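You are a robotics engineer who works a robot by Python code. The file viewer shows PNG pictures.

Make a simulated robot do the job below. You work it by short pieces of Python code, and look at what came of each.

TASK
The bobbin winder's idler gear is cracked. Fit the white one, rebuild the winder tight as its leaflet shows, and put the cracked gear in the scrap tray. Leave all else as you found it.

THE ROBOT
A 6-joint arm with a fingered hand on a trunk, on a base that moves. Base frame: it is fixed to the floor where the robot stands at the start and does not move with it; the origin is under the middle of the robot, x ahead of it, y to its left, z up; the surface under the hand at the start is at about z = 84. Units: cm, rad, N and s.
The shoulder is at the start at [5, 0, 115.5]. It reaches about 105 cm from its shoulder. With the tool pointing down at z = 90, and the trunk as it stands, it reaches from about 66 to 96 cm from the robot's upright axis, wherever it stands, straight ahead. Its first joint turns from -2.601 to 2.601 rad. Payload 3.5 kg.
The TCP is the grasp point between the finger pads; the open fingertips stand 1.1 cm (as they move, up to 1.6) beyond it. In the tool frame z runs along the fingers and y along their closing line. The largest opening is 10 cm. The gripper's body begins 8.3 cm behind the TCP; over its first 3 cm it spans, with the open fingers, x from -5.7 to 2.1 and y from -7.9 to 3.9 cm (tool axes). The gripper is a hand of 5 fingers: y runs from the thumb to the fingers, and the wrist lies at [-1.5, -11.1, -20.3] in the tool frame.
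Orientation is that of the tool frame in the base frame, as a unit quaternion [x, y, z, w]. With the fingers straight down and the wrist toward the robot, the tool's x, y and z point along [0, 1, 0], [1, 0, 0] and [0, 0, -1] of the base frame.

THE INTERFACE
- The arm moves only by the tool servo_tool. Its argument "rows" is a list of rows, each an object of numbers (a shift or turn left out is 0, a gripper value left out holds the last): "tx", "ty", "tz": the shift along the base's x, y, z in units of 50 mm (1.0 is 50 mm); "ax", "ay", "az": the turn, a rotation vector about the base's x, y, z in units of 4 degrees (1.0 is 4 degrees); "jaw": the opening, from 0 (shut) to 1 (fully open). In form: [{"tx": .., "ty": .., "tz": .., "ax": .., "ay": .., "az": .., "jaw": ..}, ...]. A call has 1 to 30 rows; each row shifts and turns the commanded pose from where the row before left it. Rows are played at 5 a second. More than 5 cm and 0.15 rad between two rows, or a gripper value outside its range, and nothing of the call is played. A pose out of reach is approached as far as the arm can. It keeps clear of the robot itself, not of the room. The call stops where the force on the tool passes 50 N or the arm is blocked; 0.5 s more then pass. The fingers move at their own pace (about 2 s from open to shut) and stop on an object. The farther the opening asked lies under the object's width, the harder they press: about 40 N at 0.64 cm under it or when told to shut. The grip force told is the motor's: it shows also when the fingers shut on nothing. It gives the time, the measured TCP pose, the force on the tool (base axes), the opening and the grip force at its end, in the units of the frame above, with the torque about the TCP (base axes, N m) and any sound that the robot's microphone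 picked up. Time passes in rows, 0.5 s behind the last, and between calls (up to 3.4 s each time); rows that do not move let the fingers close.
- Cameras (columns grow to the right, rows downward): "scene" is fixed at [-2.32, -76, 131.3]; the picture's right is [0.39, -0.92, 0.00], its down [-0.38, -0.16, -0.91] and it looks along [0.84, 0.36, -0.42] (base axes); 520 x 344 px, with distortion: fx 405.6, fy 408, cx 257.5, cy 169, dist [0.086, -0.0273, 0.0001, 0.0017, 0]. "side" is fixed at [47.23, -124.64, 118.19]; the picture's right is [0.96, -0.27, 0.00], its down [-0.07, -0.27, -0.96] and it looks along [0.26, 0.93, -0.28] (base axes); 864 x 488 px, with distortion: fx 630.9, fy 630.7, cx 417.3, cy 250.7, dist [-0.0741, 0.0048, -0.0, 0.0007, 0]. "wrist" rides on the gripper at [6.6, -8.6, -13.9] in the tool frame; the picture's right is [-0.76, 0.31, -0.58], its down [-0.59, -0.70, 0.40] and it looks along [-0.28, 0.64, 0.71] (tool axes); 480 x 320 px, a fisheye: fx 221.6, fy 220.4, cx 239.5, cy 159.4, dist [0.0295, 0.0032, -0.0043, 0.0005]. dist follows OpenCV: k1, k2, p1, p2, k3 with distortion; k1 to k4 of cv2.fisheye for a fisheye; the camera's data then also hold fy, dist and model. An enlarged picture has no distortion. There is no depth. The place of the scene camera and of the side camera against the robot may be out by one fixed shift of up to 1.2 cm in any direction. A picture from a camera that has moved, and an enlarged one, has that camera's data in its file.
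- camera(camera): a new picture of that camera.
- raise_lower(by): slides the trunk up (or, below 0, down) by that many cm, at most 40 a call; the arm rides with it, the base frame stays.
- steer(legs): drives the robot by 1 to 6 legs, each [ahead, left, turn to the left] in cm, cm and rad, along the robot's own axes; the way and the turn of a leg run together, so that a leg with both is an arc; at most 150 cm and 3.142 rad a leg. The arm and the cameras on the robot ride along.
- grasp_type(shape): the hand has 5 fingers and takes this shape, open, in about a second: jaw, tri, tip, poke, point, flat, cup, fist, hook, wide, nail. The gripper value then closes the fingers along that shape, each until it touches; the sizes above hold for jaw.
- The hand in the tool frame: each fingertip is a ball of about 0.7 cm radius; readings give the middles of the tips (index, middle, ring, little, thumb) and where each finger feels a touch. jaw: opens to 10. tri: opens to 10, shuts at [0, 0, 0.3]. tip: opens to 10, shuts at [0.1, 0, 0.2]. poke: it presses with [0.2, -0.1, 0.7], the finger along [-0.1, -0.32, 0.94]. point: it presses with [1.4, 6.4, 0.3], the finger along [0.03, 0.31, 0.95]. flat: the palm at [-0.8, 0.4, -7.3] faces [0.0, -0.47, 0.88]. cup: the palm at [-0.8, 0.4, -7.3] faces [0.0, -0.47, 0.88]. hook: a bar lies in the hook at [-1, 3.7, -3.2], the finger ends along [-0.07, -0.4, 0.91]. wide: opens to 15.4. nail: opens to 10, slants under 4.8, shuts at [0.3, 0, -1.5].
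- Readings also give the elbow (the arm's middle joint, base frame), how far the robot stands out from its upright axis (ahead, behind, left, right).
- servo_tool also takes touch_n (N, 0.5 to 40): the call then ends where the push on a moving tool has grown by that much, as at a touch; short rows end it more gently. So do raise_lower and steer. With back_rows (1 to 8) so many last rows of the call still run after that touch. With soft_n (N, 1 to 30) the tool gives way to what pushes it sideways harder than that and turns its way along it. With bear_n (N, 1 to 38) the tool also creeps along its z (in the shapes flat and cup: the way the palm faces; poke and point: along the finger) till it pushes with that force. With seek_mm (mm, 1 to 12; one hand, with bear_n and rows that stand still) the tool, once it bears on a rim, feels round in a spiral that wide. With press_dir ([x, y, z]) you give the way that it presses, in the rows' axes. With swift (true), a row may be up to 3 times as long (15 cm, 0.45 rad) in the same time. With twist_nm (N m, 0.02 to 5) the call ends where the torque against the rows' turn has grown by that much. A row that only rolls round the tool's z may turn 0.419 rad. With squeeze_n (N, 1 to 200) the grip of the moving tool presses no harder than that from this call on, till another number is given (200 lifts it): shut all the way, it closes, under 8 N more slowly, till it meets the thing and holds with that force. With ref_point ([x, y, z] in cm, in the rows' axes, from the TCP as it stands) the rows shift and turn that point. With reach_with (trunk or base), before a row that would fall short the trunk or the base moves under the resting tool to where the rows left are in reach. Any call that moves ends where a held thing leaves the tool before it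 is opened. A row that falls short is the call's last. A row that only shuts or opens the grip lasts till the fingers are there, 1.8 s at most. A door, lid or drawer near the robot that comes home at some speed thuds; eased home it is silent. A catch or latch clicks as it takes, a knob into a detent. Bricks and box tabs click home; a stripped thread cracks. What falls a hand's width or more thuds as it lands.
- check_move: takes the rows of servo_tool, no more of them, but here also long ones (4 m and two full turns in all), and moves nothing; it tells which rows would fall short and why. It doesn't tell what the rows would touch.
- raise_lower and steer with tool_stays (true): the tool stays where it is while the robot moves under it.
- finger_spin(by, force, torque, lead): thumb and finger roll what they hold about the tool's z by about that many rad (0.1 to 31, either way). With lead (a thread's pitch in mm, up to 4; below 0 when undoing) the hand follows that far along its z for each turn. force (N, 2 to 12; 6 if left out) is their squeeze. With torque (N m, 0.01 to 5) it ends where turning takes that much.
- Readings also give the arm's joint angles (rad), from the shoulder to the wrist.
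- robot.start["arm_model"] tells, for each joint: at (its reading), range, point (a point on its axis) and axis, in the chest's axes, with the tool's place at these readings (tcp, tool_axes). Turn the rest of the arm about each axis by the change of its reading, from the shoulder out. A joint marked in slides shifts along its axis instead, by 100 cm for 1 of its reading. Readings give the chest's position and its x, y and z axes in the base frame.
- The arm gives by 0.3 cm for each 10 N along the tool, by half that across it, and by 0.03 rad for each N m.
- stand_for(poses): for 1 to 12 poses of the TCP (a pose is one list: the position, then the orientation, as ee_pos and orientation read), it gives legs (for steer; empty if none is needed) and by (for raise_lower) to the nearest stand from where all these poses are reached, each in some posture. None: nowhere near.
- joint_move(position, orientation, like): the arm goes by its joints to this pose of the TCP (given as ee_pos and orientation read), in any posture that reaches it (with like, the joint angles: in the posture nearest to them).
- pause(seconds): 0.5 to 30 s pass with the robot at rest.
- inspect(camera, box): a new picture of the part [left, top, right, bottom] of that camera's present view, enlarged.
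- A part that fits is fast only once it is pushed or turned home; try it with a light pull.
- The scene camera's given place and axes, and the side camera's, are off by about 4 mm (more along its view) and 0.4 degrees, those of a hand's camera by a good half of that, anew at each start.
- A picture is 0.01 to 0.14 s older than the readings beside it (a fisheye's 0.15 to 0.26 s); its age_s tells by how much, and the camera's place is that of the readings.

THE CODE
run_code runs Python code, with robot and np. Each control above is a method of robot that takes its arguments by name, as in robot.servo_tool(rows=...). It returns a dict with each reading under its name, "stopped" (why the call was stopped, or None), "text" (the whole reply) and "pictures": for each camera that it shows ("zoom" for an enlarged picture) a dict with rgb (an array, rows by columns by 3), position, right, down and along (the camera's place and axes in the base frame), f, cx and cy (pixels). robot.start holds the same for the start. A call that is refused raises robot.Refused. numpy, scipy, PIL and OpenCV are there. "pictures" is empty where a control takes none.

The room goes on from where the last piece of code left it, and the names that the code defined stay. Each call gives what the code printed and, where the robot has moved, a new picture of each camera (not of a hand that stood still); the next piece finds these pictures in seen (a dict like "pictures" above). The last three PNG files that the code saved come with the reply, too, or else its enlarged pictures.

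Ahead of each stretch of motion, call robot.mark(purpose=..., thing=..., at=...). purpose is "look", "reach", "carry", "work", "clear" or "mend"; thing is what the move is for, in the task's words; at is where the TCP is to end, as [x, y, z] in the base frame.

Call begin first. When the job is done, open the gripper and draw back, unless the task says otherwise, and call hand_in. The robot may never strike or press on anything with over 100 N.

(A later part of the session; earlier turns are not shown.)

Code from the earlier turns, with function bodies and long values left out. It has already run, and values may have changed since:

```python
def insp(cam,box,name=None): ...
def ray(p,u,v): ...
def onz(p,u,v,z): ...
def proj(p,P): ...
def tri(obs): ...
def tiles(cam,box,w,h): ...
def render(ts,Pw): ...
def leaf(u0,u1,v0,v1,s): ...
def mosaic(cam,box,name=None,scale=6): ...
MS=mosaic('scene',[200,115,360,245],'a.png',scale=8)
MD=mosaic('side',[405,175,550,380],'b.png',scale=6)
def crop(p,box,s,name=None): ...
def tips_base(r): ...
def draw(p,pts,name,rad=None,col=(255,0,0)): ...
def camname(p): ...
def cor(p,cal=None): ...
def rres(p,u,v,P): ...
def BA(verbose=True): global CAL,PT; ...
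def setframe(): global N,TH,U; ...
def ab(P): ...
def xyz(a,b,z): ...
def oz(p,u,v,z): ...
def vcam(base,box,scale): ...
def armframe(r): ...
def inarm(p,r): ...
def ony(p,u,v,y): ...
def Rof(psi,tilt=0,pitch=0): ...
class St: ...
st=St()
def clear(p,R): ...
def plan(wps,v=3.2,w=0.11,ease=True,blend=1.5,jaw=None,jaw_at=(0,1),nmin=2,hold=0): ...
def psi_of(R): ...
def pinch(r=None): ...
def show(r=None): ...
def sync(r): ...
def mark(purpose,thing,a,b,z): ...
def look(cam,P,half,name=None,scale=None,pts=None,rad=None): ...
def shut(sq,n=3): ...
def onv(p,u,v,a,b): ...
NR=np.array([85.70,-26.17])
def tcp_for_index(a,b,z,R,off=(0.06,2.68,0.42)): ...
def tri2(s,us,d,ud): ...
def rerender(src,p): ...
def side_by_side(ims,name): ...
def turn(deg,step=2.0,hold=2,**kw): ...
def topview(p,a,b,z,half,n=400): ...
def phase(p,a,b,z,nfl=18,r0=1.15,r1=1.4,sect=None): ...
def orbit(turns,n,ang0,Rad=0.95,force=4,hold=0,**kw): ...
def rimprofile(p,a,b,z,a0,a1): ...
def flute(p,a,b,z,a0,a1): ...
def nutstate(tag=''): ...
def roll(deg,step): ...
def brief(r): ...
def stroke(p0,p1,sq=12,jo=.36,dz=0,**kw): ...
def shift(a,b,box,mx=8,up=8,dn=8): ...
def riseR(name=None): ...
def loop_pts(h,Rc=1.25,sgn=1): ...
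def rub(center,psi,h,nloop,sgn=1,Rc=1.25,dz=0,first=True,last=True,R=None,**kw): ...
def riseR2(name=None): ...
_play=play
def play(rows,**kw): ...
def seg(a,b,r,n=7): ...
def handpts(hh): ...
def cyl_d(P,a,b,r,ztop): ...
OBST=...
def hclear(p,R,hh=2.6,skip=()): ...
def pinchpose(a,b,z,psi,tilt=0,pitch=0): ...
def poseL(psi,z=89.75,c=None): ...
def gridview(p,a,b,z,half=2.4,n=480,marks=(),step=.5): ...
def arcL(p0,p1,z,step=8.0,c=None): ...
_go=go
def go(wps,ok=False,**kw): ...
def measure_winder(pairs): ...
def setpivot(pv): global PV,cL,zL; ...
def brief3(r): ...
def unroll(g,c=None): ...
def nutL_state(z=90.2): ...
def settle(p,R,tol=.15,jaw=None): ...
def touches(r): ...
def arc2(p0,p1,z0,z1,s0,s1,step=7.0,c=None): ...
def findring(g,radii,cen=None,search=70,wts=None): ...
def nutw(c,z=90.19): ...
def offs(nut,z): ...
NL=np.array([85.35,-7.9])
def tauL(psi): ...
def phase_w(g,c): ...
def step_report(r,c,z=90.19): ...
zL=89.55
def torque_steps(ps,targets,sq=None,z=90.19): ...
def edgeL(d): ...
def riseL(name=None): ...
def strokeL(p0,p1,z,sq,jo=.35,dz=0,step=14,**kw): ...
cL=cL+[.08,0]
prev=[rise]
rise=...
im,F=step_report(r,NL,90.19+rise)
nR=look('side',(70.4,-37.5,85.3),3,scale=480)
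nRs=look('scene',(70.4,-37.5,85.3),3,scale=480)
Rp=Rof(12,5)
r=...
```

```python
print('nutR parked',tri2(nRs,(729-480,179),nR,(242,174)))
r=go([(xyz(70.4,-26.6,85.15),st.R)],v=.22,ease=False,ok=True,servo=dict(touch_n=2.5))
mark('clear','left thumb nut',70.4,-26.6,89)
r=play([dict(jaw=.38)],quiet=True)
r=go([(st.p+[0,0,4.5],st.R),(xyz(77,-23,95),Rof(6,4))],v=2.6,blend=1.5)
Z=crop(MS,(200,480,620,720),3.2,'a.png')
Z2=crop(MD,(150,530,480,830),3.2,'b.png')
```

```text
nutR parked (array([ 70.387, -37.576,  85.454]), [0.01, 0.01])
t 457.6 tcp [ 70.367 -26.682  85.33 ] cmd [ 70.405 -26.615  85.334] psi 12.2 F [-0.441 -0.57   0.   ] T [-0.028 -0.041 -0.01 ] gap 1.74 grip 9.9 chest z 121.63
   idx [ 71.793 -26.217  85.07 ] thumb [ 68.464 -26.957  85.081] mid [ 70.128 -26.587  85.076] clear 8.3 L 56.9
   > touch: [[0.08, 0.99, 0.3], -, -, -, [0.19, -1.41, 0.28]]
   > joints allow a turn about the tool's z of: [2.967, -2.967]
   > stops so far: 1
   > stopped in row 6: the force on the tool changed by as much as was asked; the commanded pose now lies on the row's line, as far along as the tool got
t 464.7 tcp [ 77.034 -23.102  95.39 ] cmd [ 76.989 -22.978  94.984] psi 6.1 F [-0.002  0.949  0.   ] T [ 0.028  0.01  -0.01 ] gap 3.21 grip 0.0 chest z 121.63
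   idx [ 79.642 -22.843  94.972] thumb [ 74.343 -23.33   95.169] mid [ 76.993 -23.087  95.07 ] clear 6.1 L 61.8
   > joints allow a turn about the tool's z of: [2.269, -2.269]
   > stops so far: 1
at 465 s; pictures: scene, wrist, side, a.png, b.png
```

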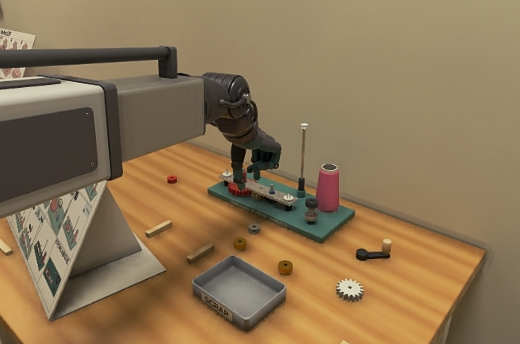

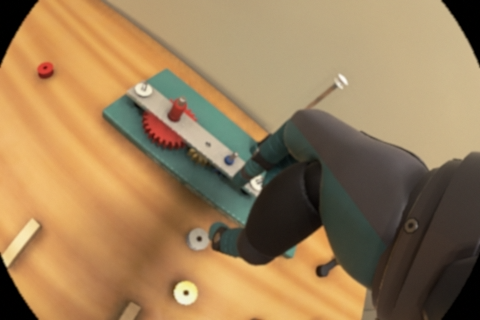

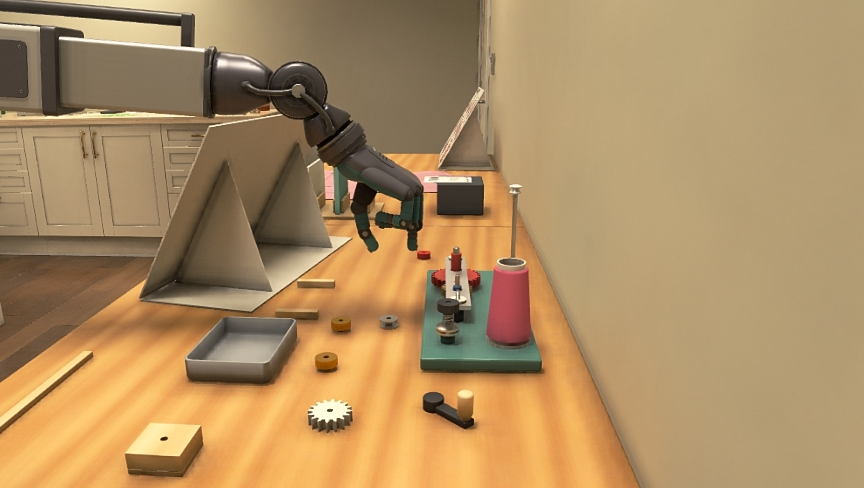

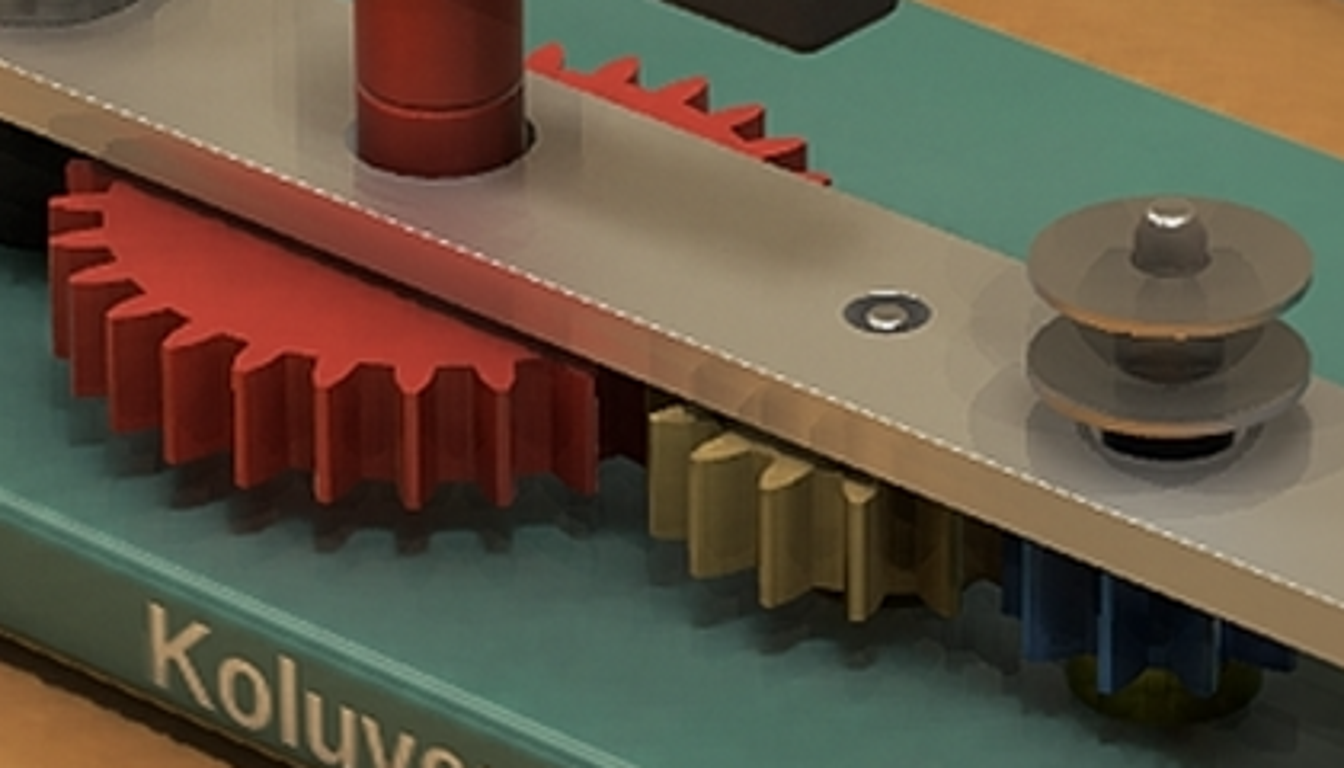

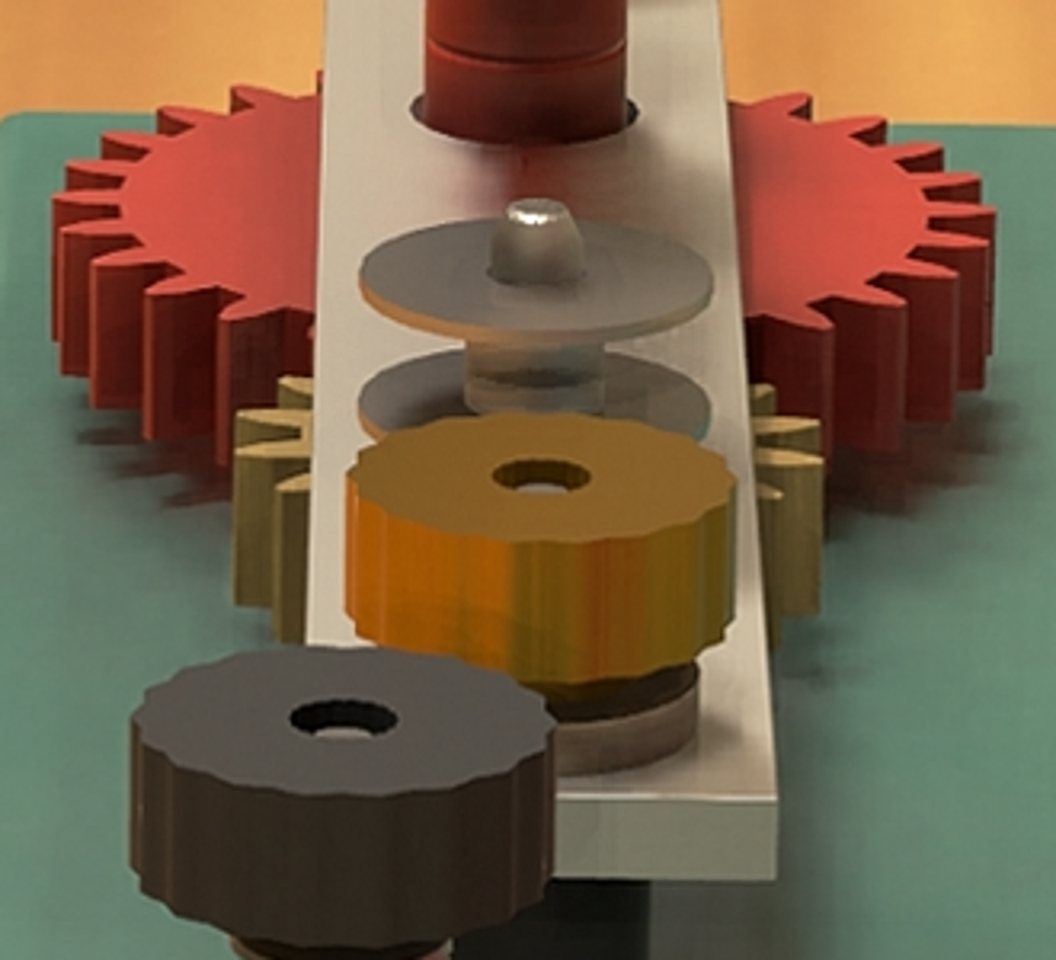

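```python
def onb(p,u,v,b):
    o,d=ray(cor(p),u,v); return ab(o+d*(b-o@U)/(d@U))
print('red top',onb(Z2,55,200,-12.6),onb(Z2,995,210,-12.6),'bottom',onb(Z2,55,340,-12.6),'idler top',onb(Z2,236,435,-18.25),onb(Z2,822,440,-18.25),'bridge end',onb(Z2,777,797,-27.55),onb(Z2,777,880,-27.55))
mark('reach','bridge',85.6,-17.2,88.5)
r=robot.grasp_type(shape='tri'); st.r=r; st.jaw=1.0
MS4=mosaic('scene',[205,160,320,225],'a.png',scale=9)
MD4=mosaic('side',[425,238,490,325],'b.png',scale=8)
```

```text
red top [ 82.015 -12.6    87.604] [ 89.425 -12.6    87.654] bottom [ 82.023 -12.6    86.434] idler top [ 83.54  -18.25   87.654] [ 87.897 -18.25   87.698] bridge end [ 87.303 -27.55   88.437] [ 87.316 -27.55   87.843]
at 466 s; pictures: scene, wrist, side, a.png, b.png
```

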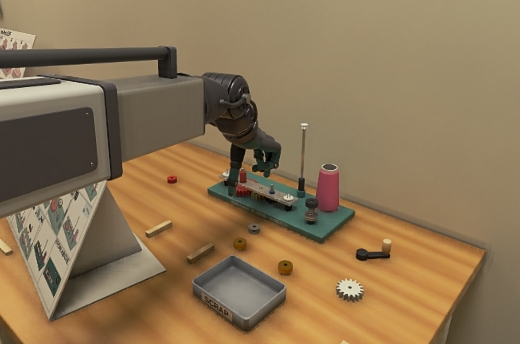

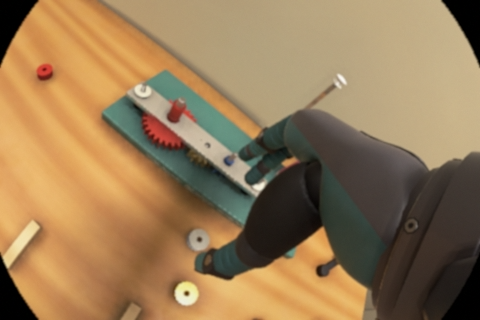

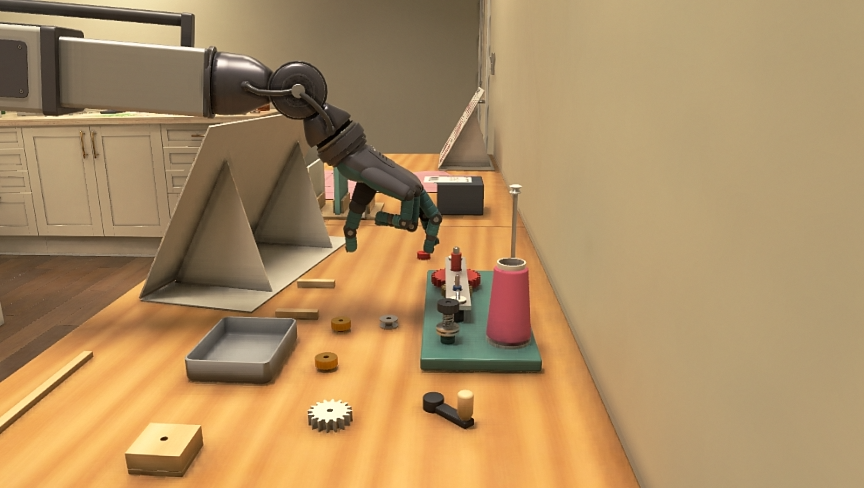

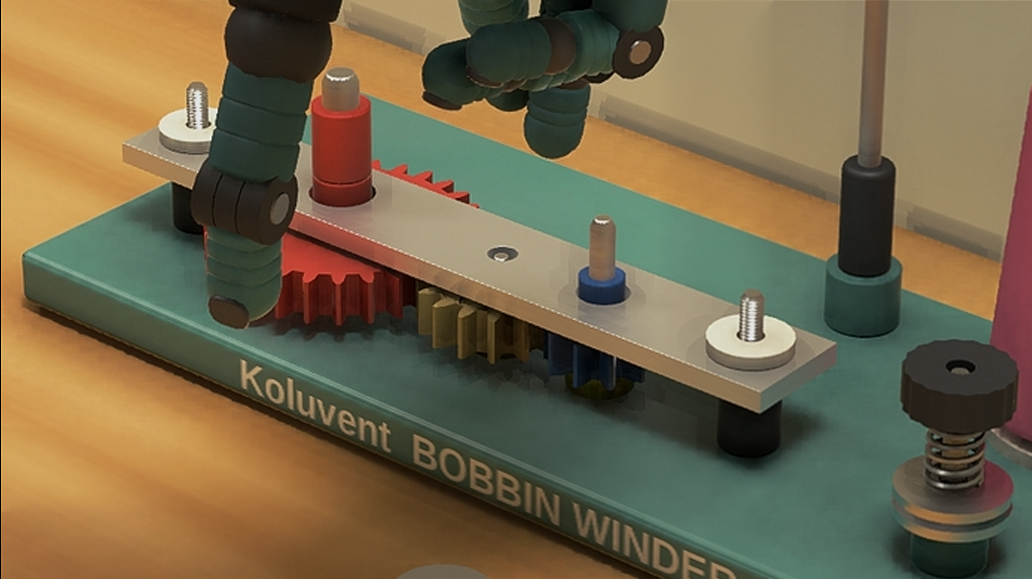

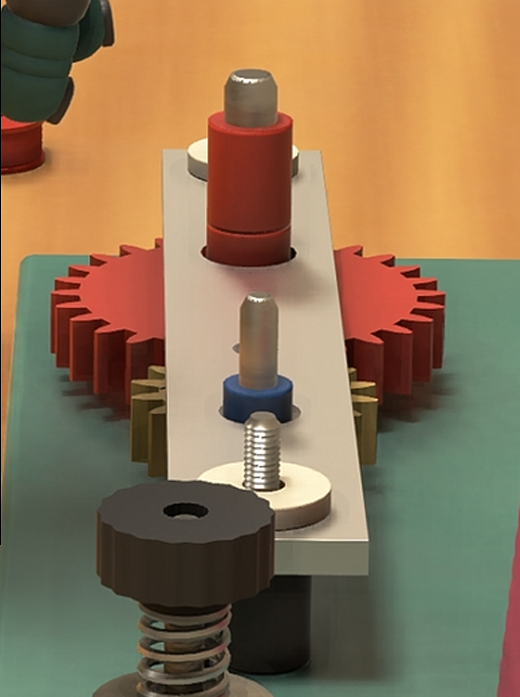

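```python
import inspect as _i
print('stub',tri2(MS4,(340,74),MD4,(250,76)))
print('spindle',tri2(MS4,(602,219),MD4,(258,297)))
print('studR',tri2(MS4,(752,294),MD4,(262,417)))
print('tension',tri2(MS4,(961,367),MD4,(186,510)))
print('studL',oz(MS4,197,86,90.04))
print('pin',oz(MS4,502,254,88.45))
for uv in [(123,143),(836,345),(761,392)]: print('corner',oz(MS4,*uv,88.45))
for uv in [(163,150),(321,151),(368,542)]: print('cornerD',oz(MD4,*uv,88.45))
print(OBST); print(NR,NL)
```

```text
stub (array([ 85.497, -13.118,  91.925]), [0.0, 0.0])
spindle (array([ 85.617, -21.912,  90.528]), [0.0, 0.0])
studR (array([ 85.657, -26.583,  90.032]), [0.01, 0.01])
tension (array([ 84.466, -33.41 ,  91.   ]), [0.01, 0.01])
studL [85.374 -7.859 90.04 ]
pin [ 85.602 -18.638  88.45 ]
corner [83.818 -6.485 88.45 ]
corner [ 87.285 -27.982  88.45 ]
corner [ 84.211 -28.011  88.45 ]
cornerD [83.844 -6.439 88.45 ]
cornerD [87.014 -6.336 88.45 ]
cornerD [ 87.369 -27.959  88.45 ]
{'stub': [(85.48, -13.2, 0.72, 91.05), (85.48, -13.2, 0.46, 92.0)], 'spindle': [(85.72, -21.5, 0.32, 90.55)], 'mast': [(92.75, -24.7, 0.7, 103.6)], 'cone': [(91.75, -32.35, 2.3, 95.9)], 'tens': [(84.4, -32.95, 1.4, 91.0)], 'studR': [(85.72, -26.15, 0.3, 90.05)], 'studL': [(np.float64(85.35), np.float64(-7.9), 0.3, 90.05)]}
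[ 85.7  -26.17] [85.35 -7.9 ]
at 466 s; pictures: none, as the robot has not moved
```

```python
NR=np.array([85.68,-26.58]); NL=np.array([85.38,-7.85])
STUB=np.array([85.49,-13.12]); PIN=np.array([85.58,-18.65]); SPN=np.array([85.62,-21.91])
OBST={'stub':[(85.49,-13.12,0.72,91.05),(85.49,-13.12,0.46,92.0)],'spindle':[(85.62,-21.91,0.32,90.55)],'mast':[(92.75,-25.0,0.7,103.6)],'cone':[(91.8,-32.7,2.3,95.9)],'tens':[(84.46,-33.4,1.4,91.0)],'studR':[(85.68,-26.58,0.3,90.05)],'studL':[(85.38,-7.85,0.3,90.05)]}
w=robot.camera(camera='wrist'); p=w['pictures']['wrist']
from PIL import Image
Image.fromarray(p['rgb']).resize((960,640),Image.LANCZOS).save('w.png')
s=robot.camera(camera='scene')['pictures']['scene']; d=robot.camera(camera='side')['pictures']['side']
Image.fromarray(s['rgb']).resize((1040,688),Image.LANCZOS).save('s.png')
Image.fromarray(d['rgb']).save('d.png')
print(st.r['text'])
print(tips_base(st.r))
```

```text
time: 465.6
ee_pos: [65.66, -46.44, 95.37]
orientation: [0.779, 0.625, 0.03, -0.022]
force: [-1.2, 0.1, 0.2]
wrist_torque: [0.01, 0.02, -0.03]
finger_gap: 9.62
grip_force: 0.0
shape: tri
fingertips: [[0.85, 5.54, -0.01], [-0.96, 5.14, 0.4], [-2.31, -1.74, -4.05], [-3.3, -1.67, -4.9], [-0.01, -5.76, 0.28]]
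joint angles: [-0.253, 1.466, 0.0, 0.14, -0.017, -0.817, 0.154]
elbow: [44.38, -46.11, 116.52]
trunk travel left (down, up): [-71.3, -0.3]
robot x, y, heading: [-11.94, -39.63, -0.352]
stands out: [82.5, 33.0, 31.6, 31.2]
chest position: [-11.82, -39.33, 121.63]
chest axes: [[0.9394, -0.3429, 0.0005], [0.3429, 0.9394, -0.001], [-0.0001, 0.0011, 1.0]]
stops so far: 1
[[ 71.252 -46.815  95.461]
 [ 70.478 -48.461  94.916]
 [ 63.384 -48.603  99.231]
 [ 63.222 -49.643 100.006]
 [ 60.04  -45.18   95.071]]
at 466 s; pictures: w.png, s.png, d.png
```

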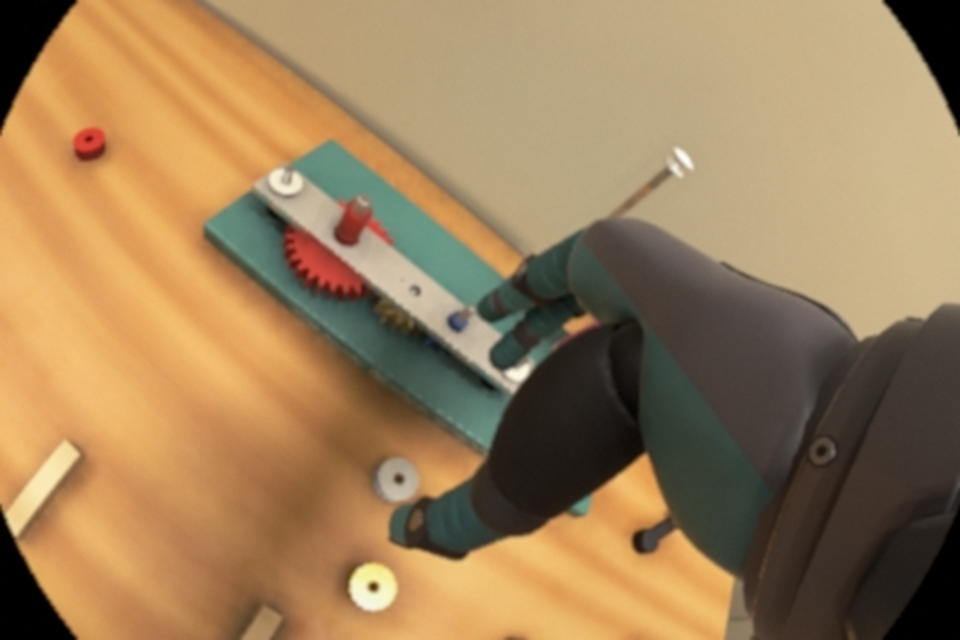

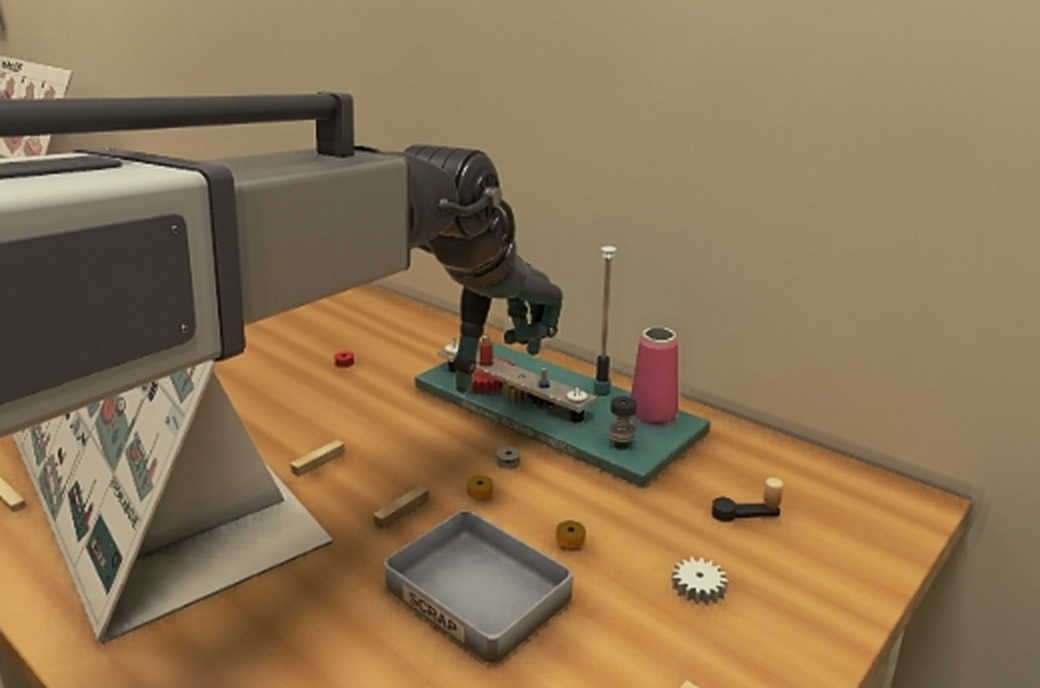

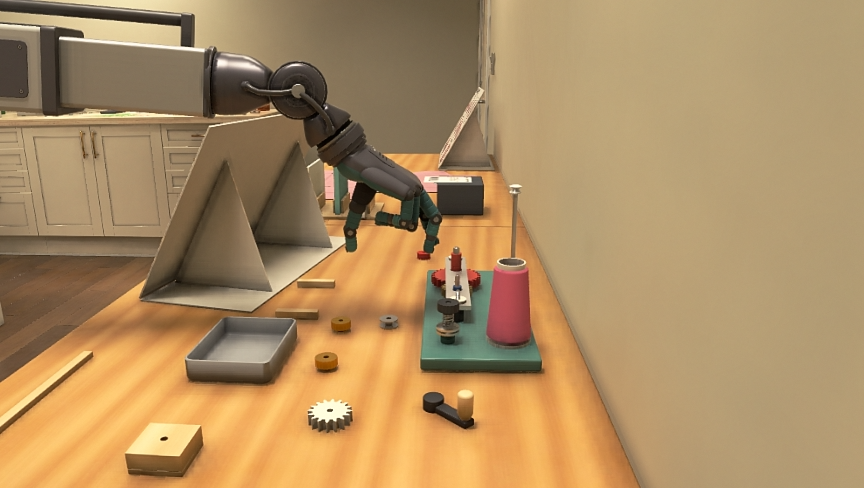

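```python
for psi,tilt in [(1,4),(4,2),(6,0),(6,1),(7,0),(8,0),(10,-2)]:
    R=Rof(psi,tilt); 
    print(psi,tilt,[np.round(clear(xyz(85.6,-16.75,z),R),2) for z in (88.6,94)], hclear(xyz(85.6,-16.75,88.6),R))
for psi,tilt in [(6,0),(6,1)]:
    R=Rof(psi,tilt); print([np.round(clear(xyz(70.3,-31.6,z),R),2) for z in (86.1,94)])
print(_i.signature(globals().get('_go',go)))
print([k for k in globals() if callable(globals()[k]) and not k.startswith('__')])
# the sticks
print(oz(cor(s),159,229,85.0), oz(cor(s),200,253,85.0))
```

```text
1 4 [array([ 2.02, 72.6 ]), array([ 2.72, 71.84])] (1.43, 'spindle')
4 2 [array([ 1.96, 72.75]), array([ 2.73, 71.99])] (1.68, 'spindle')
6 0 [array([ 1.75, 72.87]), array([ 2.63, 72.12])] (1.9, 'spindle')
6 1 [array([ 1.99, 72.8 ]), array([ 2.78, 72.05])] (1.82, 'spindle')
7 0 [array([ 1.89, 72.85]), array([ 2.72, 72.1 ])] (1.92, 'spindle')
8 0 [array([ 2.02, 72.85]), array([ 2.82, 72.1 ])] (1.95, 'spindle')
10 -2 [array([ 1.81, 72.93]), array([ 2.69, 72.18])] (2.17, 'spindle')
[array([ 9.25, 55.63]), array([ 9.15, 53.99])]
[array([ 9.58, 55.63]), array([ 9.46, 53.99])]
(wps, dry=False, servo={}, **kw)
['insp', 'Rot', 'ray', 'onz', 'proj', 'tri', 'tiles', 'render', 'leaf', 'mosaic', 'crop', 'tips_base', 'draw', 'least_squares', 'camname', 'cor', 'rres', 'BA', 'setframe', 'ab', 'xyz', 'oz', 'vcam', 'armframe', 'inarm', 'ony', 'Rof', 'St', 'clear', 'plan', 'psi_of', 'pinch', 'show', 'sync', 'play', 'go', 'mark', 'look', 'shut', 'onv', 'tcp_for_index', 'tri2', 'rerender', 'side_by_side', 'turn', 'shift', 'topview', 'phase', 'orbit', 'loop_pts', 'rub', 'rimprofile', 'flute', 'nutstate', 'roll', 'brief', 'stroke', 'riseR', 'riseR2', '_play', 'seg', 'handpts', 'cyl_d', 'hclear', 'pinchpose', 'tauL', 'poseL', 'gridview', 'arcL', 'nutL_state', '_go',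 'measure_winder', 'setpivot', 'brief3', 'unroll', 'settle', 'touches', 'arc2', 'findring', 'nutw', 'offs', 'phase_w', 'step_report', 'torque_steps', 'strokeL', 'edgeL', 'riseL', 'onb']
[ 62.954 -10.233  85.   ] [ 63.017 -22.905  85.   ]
at 466 s; pictures: none, as the robot has not moved
```

```python
mark('reach','bridge',85.6,-16.75,88.6)
RB=Rof(7,0.3)
go([(xyz(82.5,-18.3,94.2),RB),(xyz(85.6,-16.75,92.0),RB),(xyz(85.6,-16.75,90.0),RB)],v=8,jaw=0.46,hold=2)
r=st.r; show(r)
print(np.round([ab(t) for t in tips_base(r)],2))
print(r['fingertips'])
a=look('side',(85.6,-16.8,88.6),5,name='d.png'); b=look('scene',(85.6,-16.8,88.6),6,name='s.png')
p=robot.camera(camera='wrist')['pictures']['wrist']; crop(p,(170,110,330,230),6,'w.png')
```

```text
Traceback (most recent call last):
  File "code61", line 4, in go
    r=_go(wps,**kw)
  File "code17", line 76, in go
    return play(rows,**servo)
  File "code54", line 11, in play
    return _play(out,**kw)
  File "code24", line 4, in play
    r=robot.servo_tool(rows=rows,**kw); st.r=r
Refused: row 2 steps farther than a row can; nothing moved
at 466 s; pictures: scene, wrist, side
```

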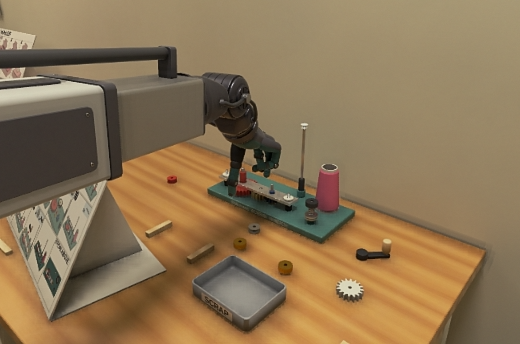

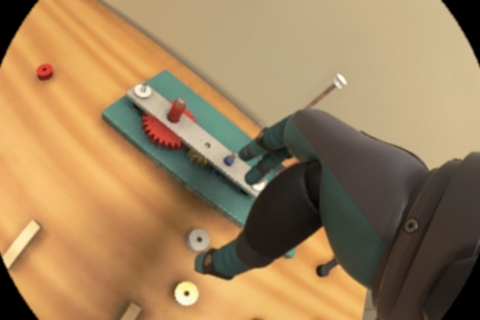

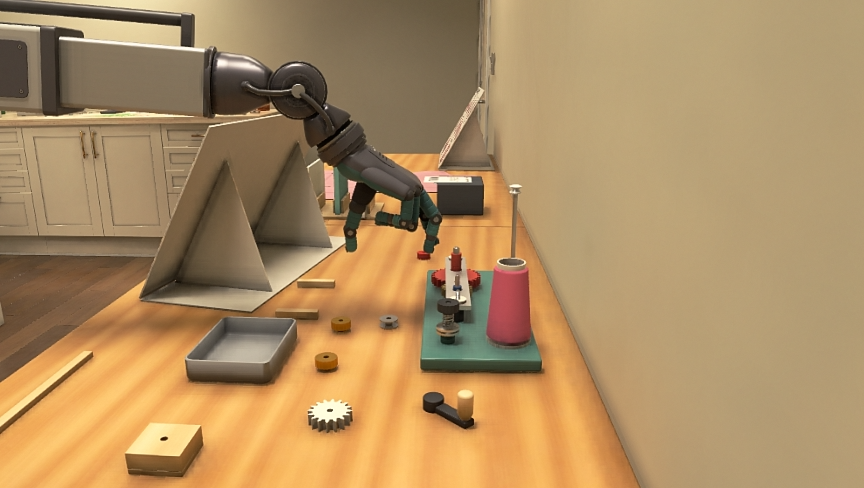

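```python
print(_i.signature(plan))
print(ab(st.p),psi_of(st.R),st.jaw)
import dis
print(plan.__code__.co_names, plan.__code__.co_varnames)
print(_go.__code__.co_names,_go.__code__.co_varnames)
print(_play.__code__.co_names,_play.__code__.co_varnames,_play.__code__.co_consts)
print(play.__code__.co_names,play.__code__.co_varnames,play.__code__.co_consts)
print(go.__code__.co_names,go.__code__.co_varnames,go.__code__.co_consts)
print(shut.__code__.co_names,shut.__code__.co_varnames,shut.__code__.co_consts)
```

```text
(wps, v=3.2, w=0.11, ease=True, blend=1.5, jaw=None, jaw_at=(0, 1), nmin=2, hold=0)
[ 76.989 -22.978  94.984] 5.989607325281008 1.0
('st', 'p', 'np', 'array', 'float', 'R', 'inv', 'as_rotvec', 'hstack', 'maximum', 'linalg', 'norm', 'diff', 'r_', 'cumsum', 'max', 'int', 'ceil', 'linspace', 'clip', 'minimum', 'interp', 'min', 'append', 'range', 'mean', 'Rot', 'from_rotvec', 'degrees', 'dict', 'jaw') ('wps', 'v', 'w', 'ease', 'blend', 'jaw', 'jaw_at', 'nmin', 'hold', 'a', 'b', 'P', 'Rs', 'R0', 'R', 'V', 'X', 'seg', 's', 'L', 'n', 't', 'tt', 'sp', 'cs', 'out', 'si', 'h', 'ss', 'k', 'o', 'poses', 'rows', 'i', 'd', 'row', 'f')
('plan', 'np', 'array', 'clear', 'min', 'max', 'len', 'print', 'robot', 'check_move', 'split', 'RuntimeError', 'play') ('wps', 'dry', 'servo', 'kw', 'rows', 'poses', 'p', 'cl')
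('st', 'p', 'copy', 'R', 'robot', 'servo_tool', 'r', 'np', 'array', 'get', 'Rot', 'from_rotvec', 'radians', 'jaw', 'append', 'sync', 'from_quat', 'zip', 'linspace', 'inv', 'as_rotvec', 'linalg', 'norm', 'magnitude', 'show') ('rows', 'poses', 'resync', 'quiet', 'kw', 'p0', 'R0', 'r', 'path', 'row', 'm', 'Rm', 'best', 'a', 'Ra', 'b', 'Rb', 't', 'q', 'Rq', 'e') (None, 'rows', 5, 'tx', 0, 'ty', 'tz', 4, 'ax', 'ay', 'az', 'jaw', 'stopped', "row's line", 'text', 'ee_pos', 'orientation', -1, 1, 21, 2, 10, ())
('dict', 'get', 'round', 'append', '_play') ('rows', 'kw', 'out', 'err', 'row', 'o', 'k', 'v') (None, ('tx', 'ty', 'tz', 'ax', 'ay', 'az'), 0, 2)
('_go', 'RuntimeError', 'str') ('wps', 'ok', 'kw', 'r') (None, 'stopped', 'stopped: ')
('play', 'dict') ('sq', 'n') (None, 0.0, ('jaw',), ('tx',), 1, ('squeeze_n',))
at 466 s; pictures: none, as the robot has not moved
```

```python
mark('reach','bridge',85.6,-16.75,88.6)
RB=Rof(7,0.3)
go([(xyz(83.0,-18.1,94.2),RB),(xyz(85.6,-16.75,92.4),RB),(xyz(85.6,-16.75,90.0),RB)],v=1.8,jaw=0.46,hold=2)
r=st.r; show(r)
print(np.round([ab(t) for t in tips_base(r)],2))
print(r['fingertips'])
a=look('side',(85.6,-16.8,88.6),5,name='d.png'); b=look('scene',(85.6,-16.8,88.6),6,name='s.png')
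p=robot.camera(camera='wrist')['pictures']['wrist']; crop(p,(170,110,330,230),6,'w.png')
```

```text
t 468.5 tcp [ 85.515 -16.886  90.12 ] cmd [ 85.607 -16.758  89.984] psi 7.3 F [ 0.125  0.57  -0.4  ] T [-0.006 -0.044 -0.04 ] gap 4.88 grip 0.0 chest z 121.63
   idx [ 88.363 -15.57   89.739] thumb [ 82.381 -17.203  89.861] mid [ 85.372 -16.386  89.8  ] clear 2.1 L 72.4
   > mean force: [0.25, -0.06, -0.19]
   > joints allow a turn about the tool's z of: [1.222, -1.222]
   > stops so far: 1
t 468.5 tcp [ 85.515 -16.886  90.12 ] cmd [ 85.607 -16.758  89.984] psi 7.3 F [ 0.125  0.57  -0.4  ] T [-0.006 -0.044 -0.04 ] gap 4.88 grip 0.0 chest z 121.63
   idx [ 88.363 -15.57   89.739] thumb [ 82.381 -17.203  89.861] mid [ 85.372 -16.386  89.8  ] clear 2.1 L 72.4
   > mean force: [0.25, -0.06, -0.19]
   > joints allow a turn about the tool's z of: [1.222, -1.222]
   > stops so far: 1
[[ 88.36 -15.57  89.74]
 [ 88.52 -17.23  89.81]
 [ 84.08 -19.44  94.14]
 [ 84.32 -20.54  94.95]
 [ 82.38 -17.2   89.86]]
[[0.94, 2.99, 0.4], [-0.73, 2.93, 0.31], [-2.31, -1.74, -4.05], [-3.42, -1.63, -4.87], [0.08, -3.15, 0.25]]
at 468 s; pictures: scene, wrist, side, d.png, s.png, w.png
```

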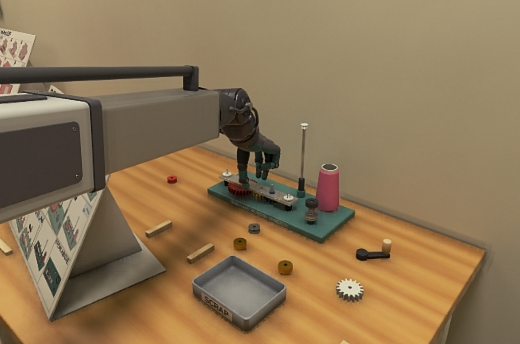

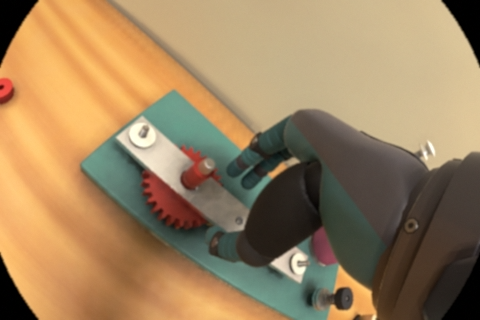

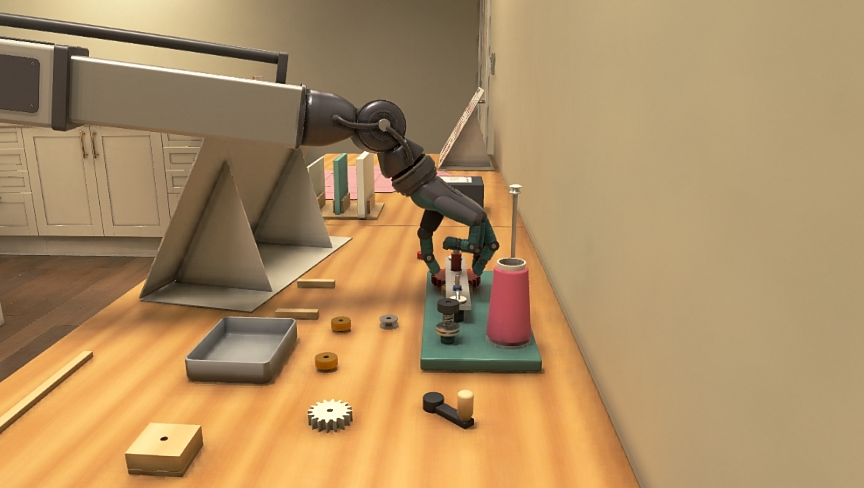

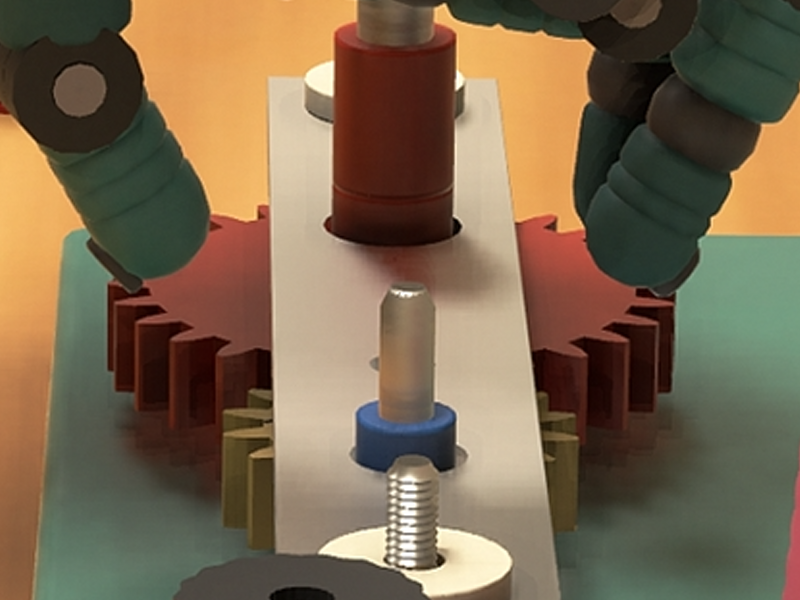

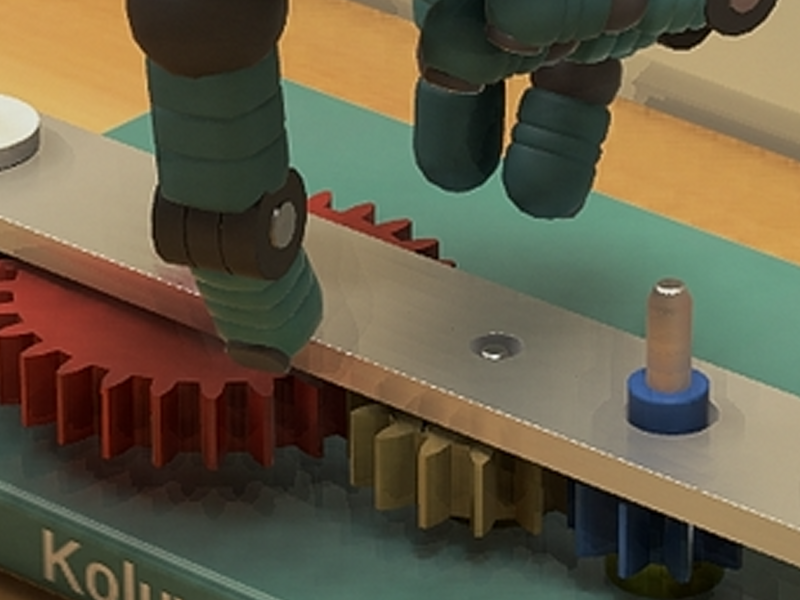

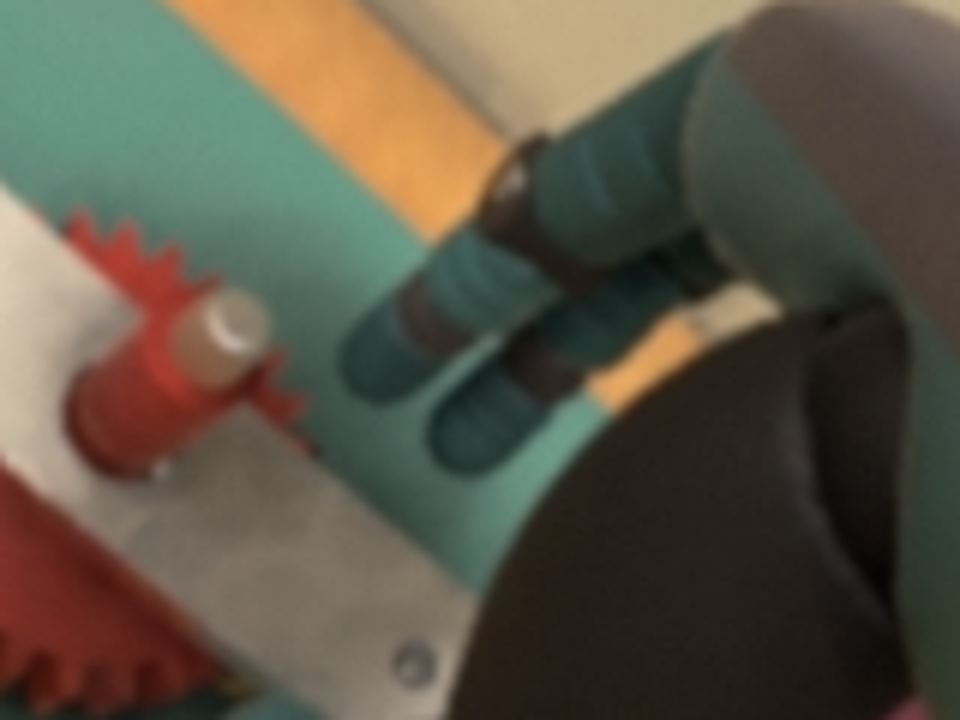

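```python
print(type(a), a.keys() if isinstance(a,dict) else '')
print('thumb',tri2(b,(272,316),a,(150,219)))
print('middle',tri2(b,(553,170),a,(643,229)))
print('index',onb(a,632,195,-15.55), onv(b,458,147,88.45,-15.55))
print('bridge edges at b=-16.8', oz(a,272,300,88.45), oz(a,524,300,88.45))
print('stub', tri2(b,(668,290),a,(405,291)))
```

```text
<class 'dict'> dict_keys(['position', 'right', 'down', 'along', 'f', 'cx', 'cy', 'rgb'])
thumb (array([ 82.437, -17.062,  89.722]), [0.06, 0.06])
middle (array([ 88.598, -17.2  ,  89.815]), [0.01, 0.01])
index [ 88.519 -15.55   89.722] [ 88.381 -15.471  89.752]
bridge edges at b=-16.8 [ 83.989 -16.182  88.45 ] [ 87.174 -16.009  88.45 ]
stub (array([ 85.594, -21.914,  90.496]), [0.01, 0.01])
at 468 s; pictures: none, as the robot has not moved
```

```python
c=ab(st.p)
go([(xyz(c[0]+0.1,c[1]-0.7,c[2]-1.45),RB)],v=0.6,servo=dict(touch_n=4),hold=1)
r=shut(15,3)
r=st.r
print(np.round([ab(t) for t in tips_base(r)],2))
print(r['fingertips']); print(r['text'])
a=look('side',(85.6,-17.4,88.6),5,name='d.png'); b=look('scene',(85.6,-17.4,88.6),6,name='s.png')
```

```text
t 469.6 tcp [ 85.732 -17.467  88.58 ] cmd [ 85.687 -17.47   88.534] psi 7.3 F [ 0.602 -0.536 -1.   ] T [-0.009 -0.003 -0.01 ] gap 4.67 grip 0.0 chest z 121.63
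   idx [ 88.579 -16.151  88.199] thumb [ 82.696 -17.842  88.25 ] mid [ 85.638 -16.996  88.225] clear 2.6 L 72.7
   > joints allow a turn about the tool's z of: [1.222, -1.222]
   > stops so far: 1
t 471.3 tcp [ 85.833 -17.549  88.67 ] cmd [ 85.687 -17.47   88.534] psi 7.3 F [2.624 0.354 3.5  ] T [-0.028 -0.01  -0.06 ] gap 2.66 grip 14.9 chest z 121.63
   idx [ 87.28  -16.473  88.379] thumb [ 83.726 -17.696  88.498] mid [ 85.503 -17.085  88.439] clear 2.6 L 72.6
   > mean force: [0.55, -0.08, 0.33]
   > touch: [[0.81, 1.55, 0.35], [-0.93, 1.34, 0.28], -, -, [0.01, -1.87, 0.32]]
   > joints allow a turn about the tool's z of: [1.222, -1.222]
   > stops so far: 1
[[ 87.28 -16.47  88.38]
 [ 87.54 -18.26  88.51]
 [ 84.37 -20.04  93.06]
 [ 84.65 -21.09  93.8 ]
 [ 83.73 -17.7   88.5 ]]
[[0.88, 1.57, 0.31], [-0.92, 1.6, 0.16], [-2.24, -1.74, -4.42], [-3.31, -1.59, -5.17], [0.12, -2.11, 0.16]]
time: 471.3
ee_pos: [75.77, -43.98, 88.67]
orientation: [0.773, 0.634, 0.006, -0.001]
force: [2.6, -0.5, 3.5]
mean force: [0.55, -0.08, 0.33]
wrist_torque: [-0.03, 0.0, -0.06]
finger_gap: 2.66
grip_force: 14.9
shape: tri
fingertips: [[0.88, 1.57, 0.31], [-0.92, 1.6, 0.16], [-2.24, -1.74, -4.42], [-3.31, -1.59, -5.17], [0.12, -2.11, 0.16]]
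touch: [[0.81, 1.55, 0.35], [-0.93, 1.34, 0.28], -, -, [0.01, -1.87, 0.32]]
joint angles: [-0.316, 1.393, 0.0, 0.248, -0.133, -0.752, 0.234]
elbow: [54.49, -43.42, 110.76]
joints allow a turn about the tool's z of: [1.222, -1.222]
trunk travel left (down, up): [-71.3, -0.3]
robot x, y, heading: [-11.93, -39.63, -0.352]
stands out: [89.5, 33.0, 32.5, 31.2]
chest position: [-11.78, -39.32, 121.63]
chest axes: [[0.9394, -0.3429, 0.0002], [0.3429, 0.9394, -0.0012], [0.0002, 0.0012, 1.0]]
stops so far: 1
at 472 s; pictures: scene, wrist, side, d.png, s.png
```

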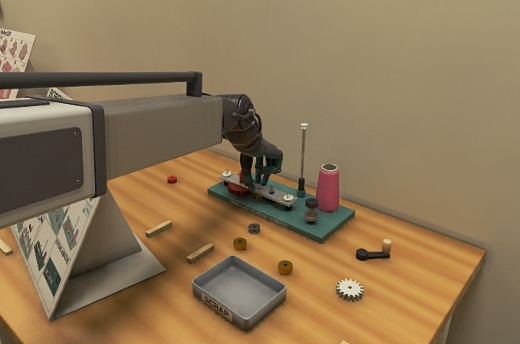

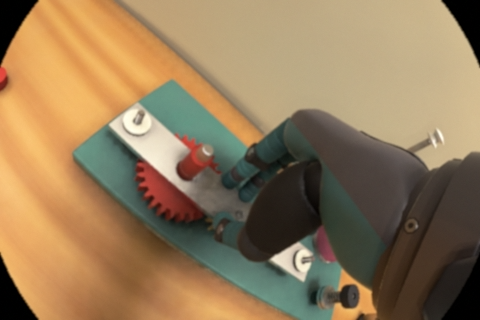

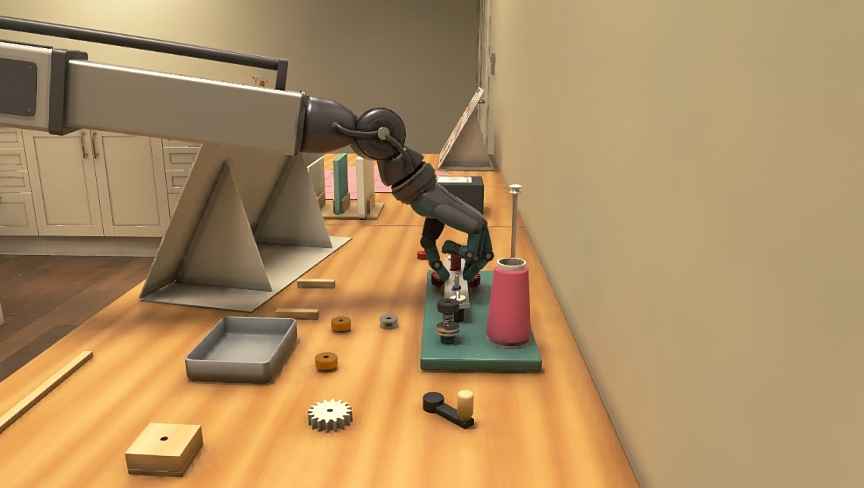

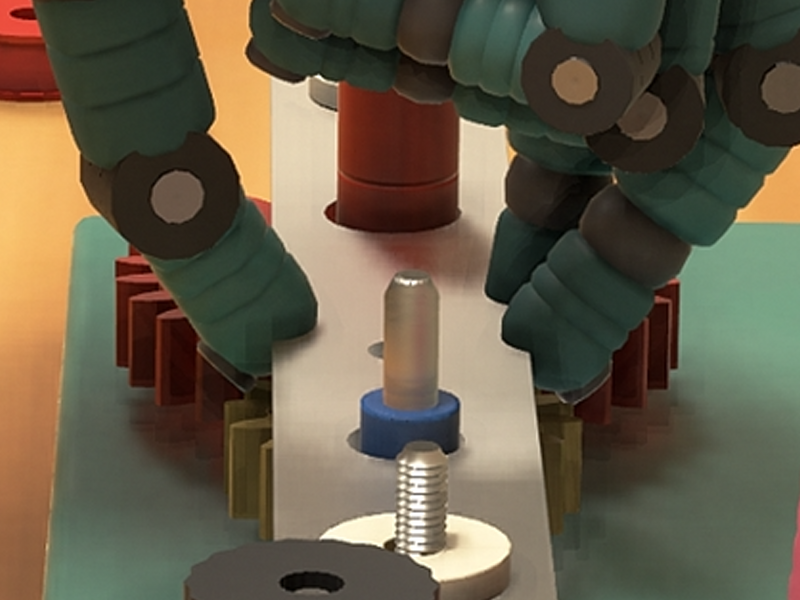

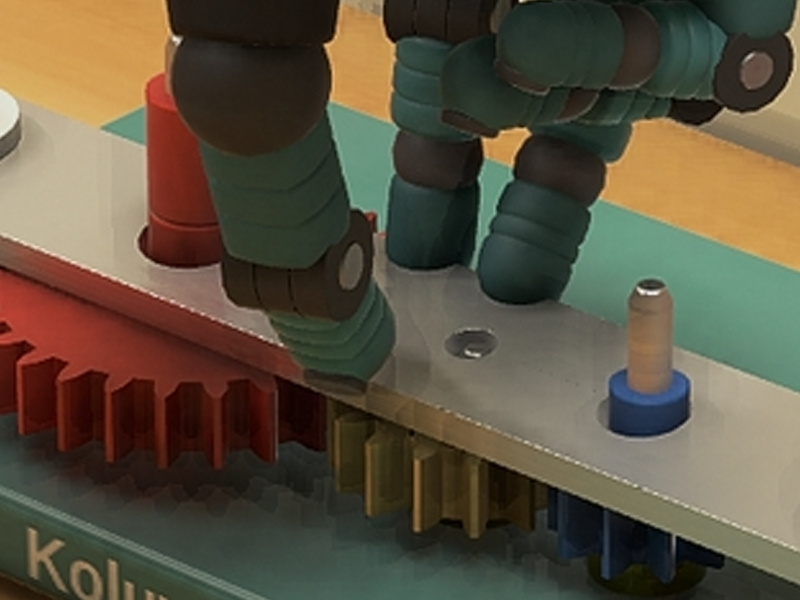

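```python
mark('carry','bridge',70.3,-32.3,86.3)
c=ab(st.p); BG0=c.copy()
r=go([(xyz(c[0]+0.05,c[1],c[2]+1.0),RB)],v=0.25,servo=dict(touch_n=7),hold=3,ok=True)
r=st.r
print(r['fingertips'])
MS5=mosaic('scene',(210,150,310,220),'s.png'); MD5=mosaic('side',(415,235,505,335),'d.png')
```

```text
t 473.6 tcp [ 85.764 -17.625  89.5  ] cmd [ 85.735 -17.454  89.534] psi 7.1 F [ 1.206 -1.705 -2.   ] T [-0.051 -0.006 -0.13 ] gap 2.07 grip 14.9 chest z 121.63
   idx [ 86.904 -16.502  89.191] thumb [ 83.972 -17.717  89.378] mid [ 85.438 -17.11   89.284] clear 2.6 L 72.5
   > mean force: [1.15, -1.58, -1.28]
   > touch: [[1.33, 1.59, 0.99], [-0.5, 1.35, 0.92], -, -, [-0.23, -1.79, 0.96]]
   > joints allow a turn about the tool's z of: [1.222, -1.222]
   > stops so far: 1
[[0.97, 1.27, 0.32], [-0.88, 1.33, 0.23], [-2.25, -1.95, -5.49], [-3.25, -1.68, -6.28], [0.13, -1.79, 0.12]]
at 474 s; pictures: scene, wrist, side, s.png, d.png
```

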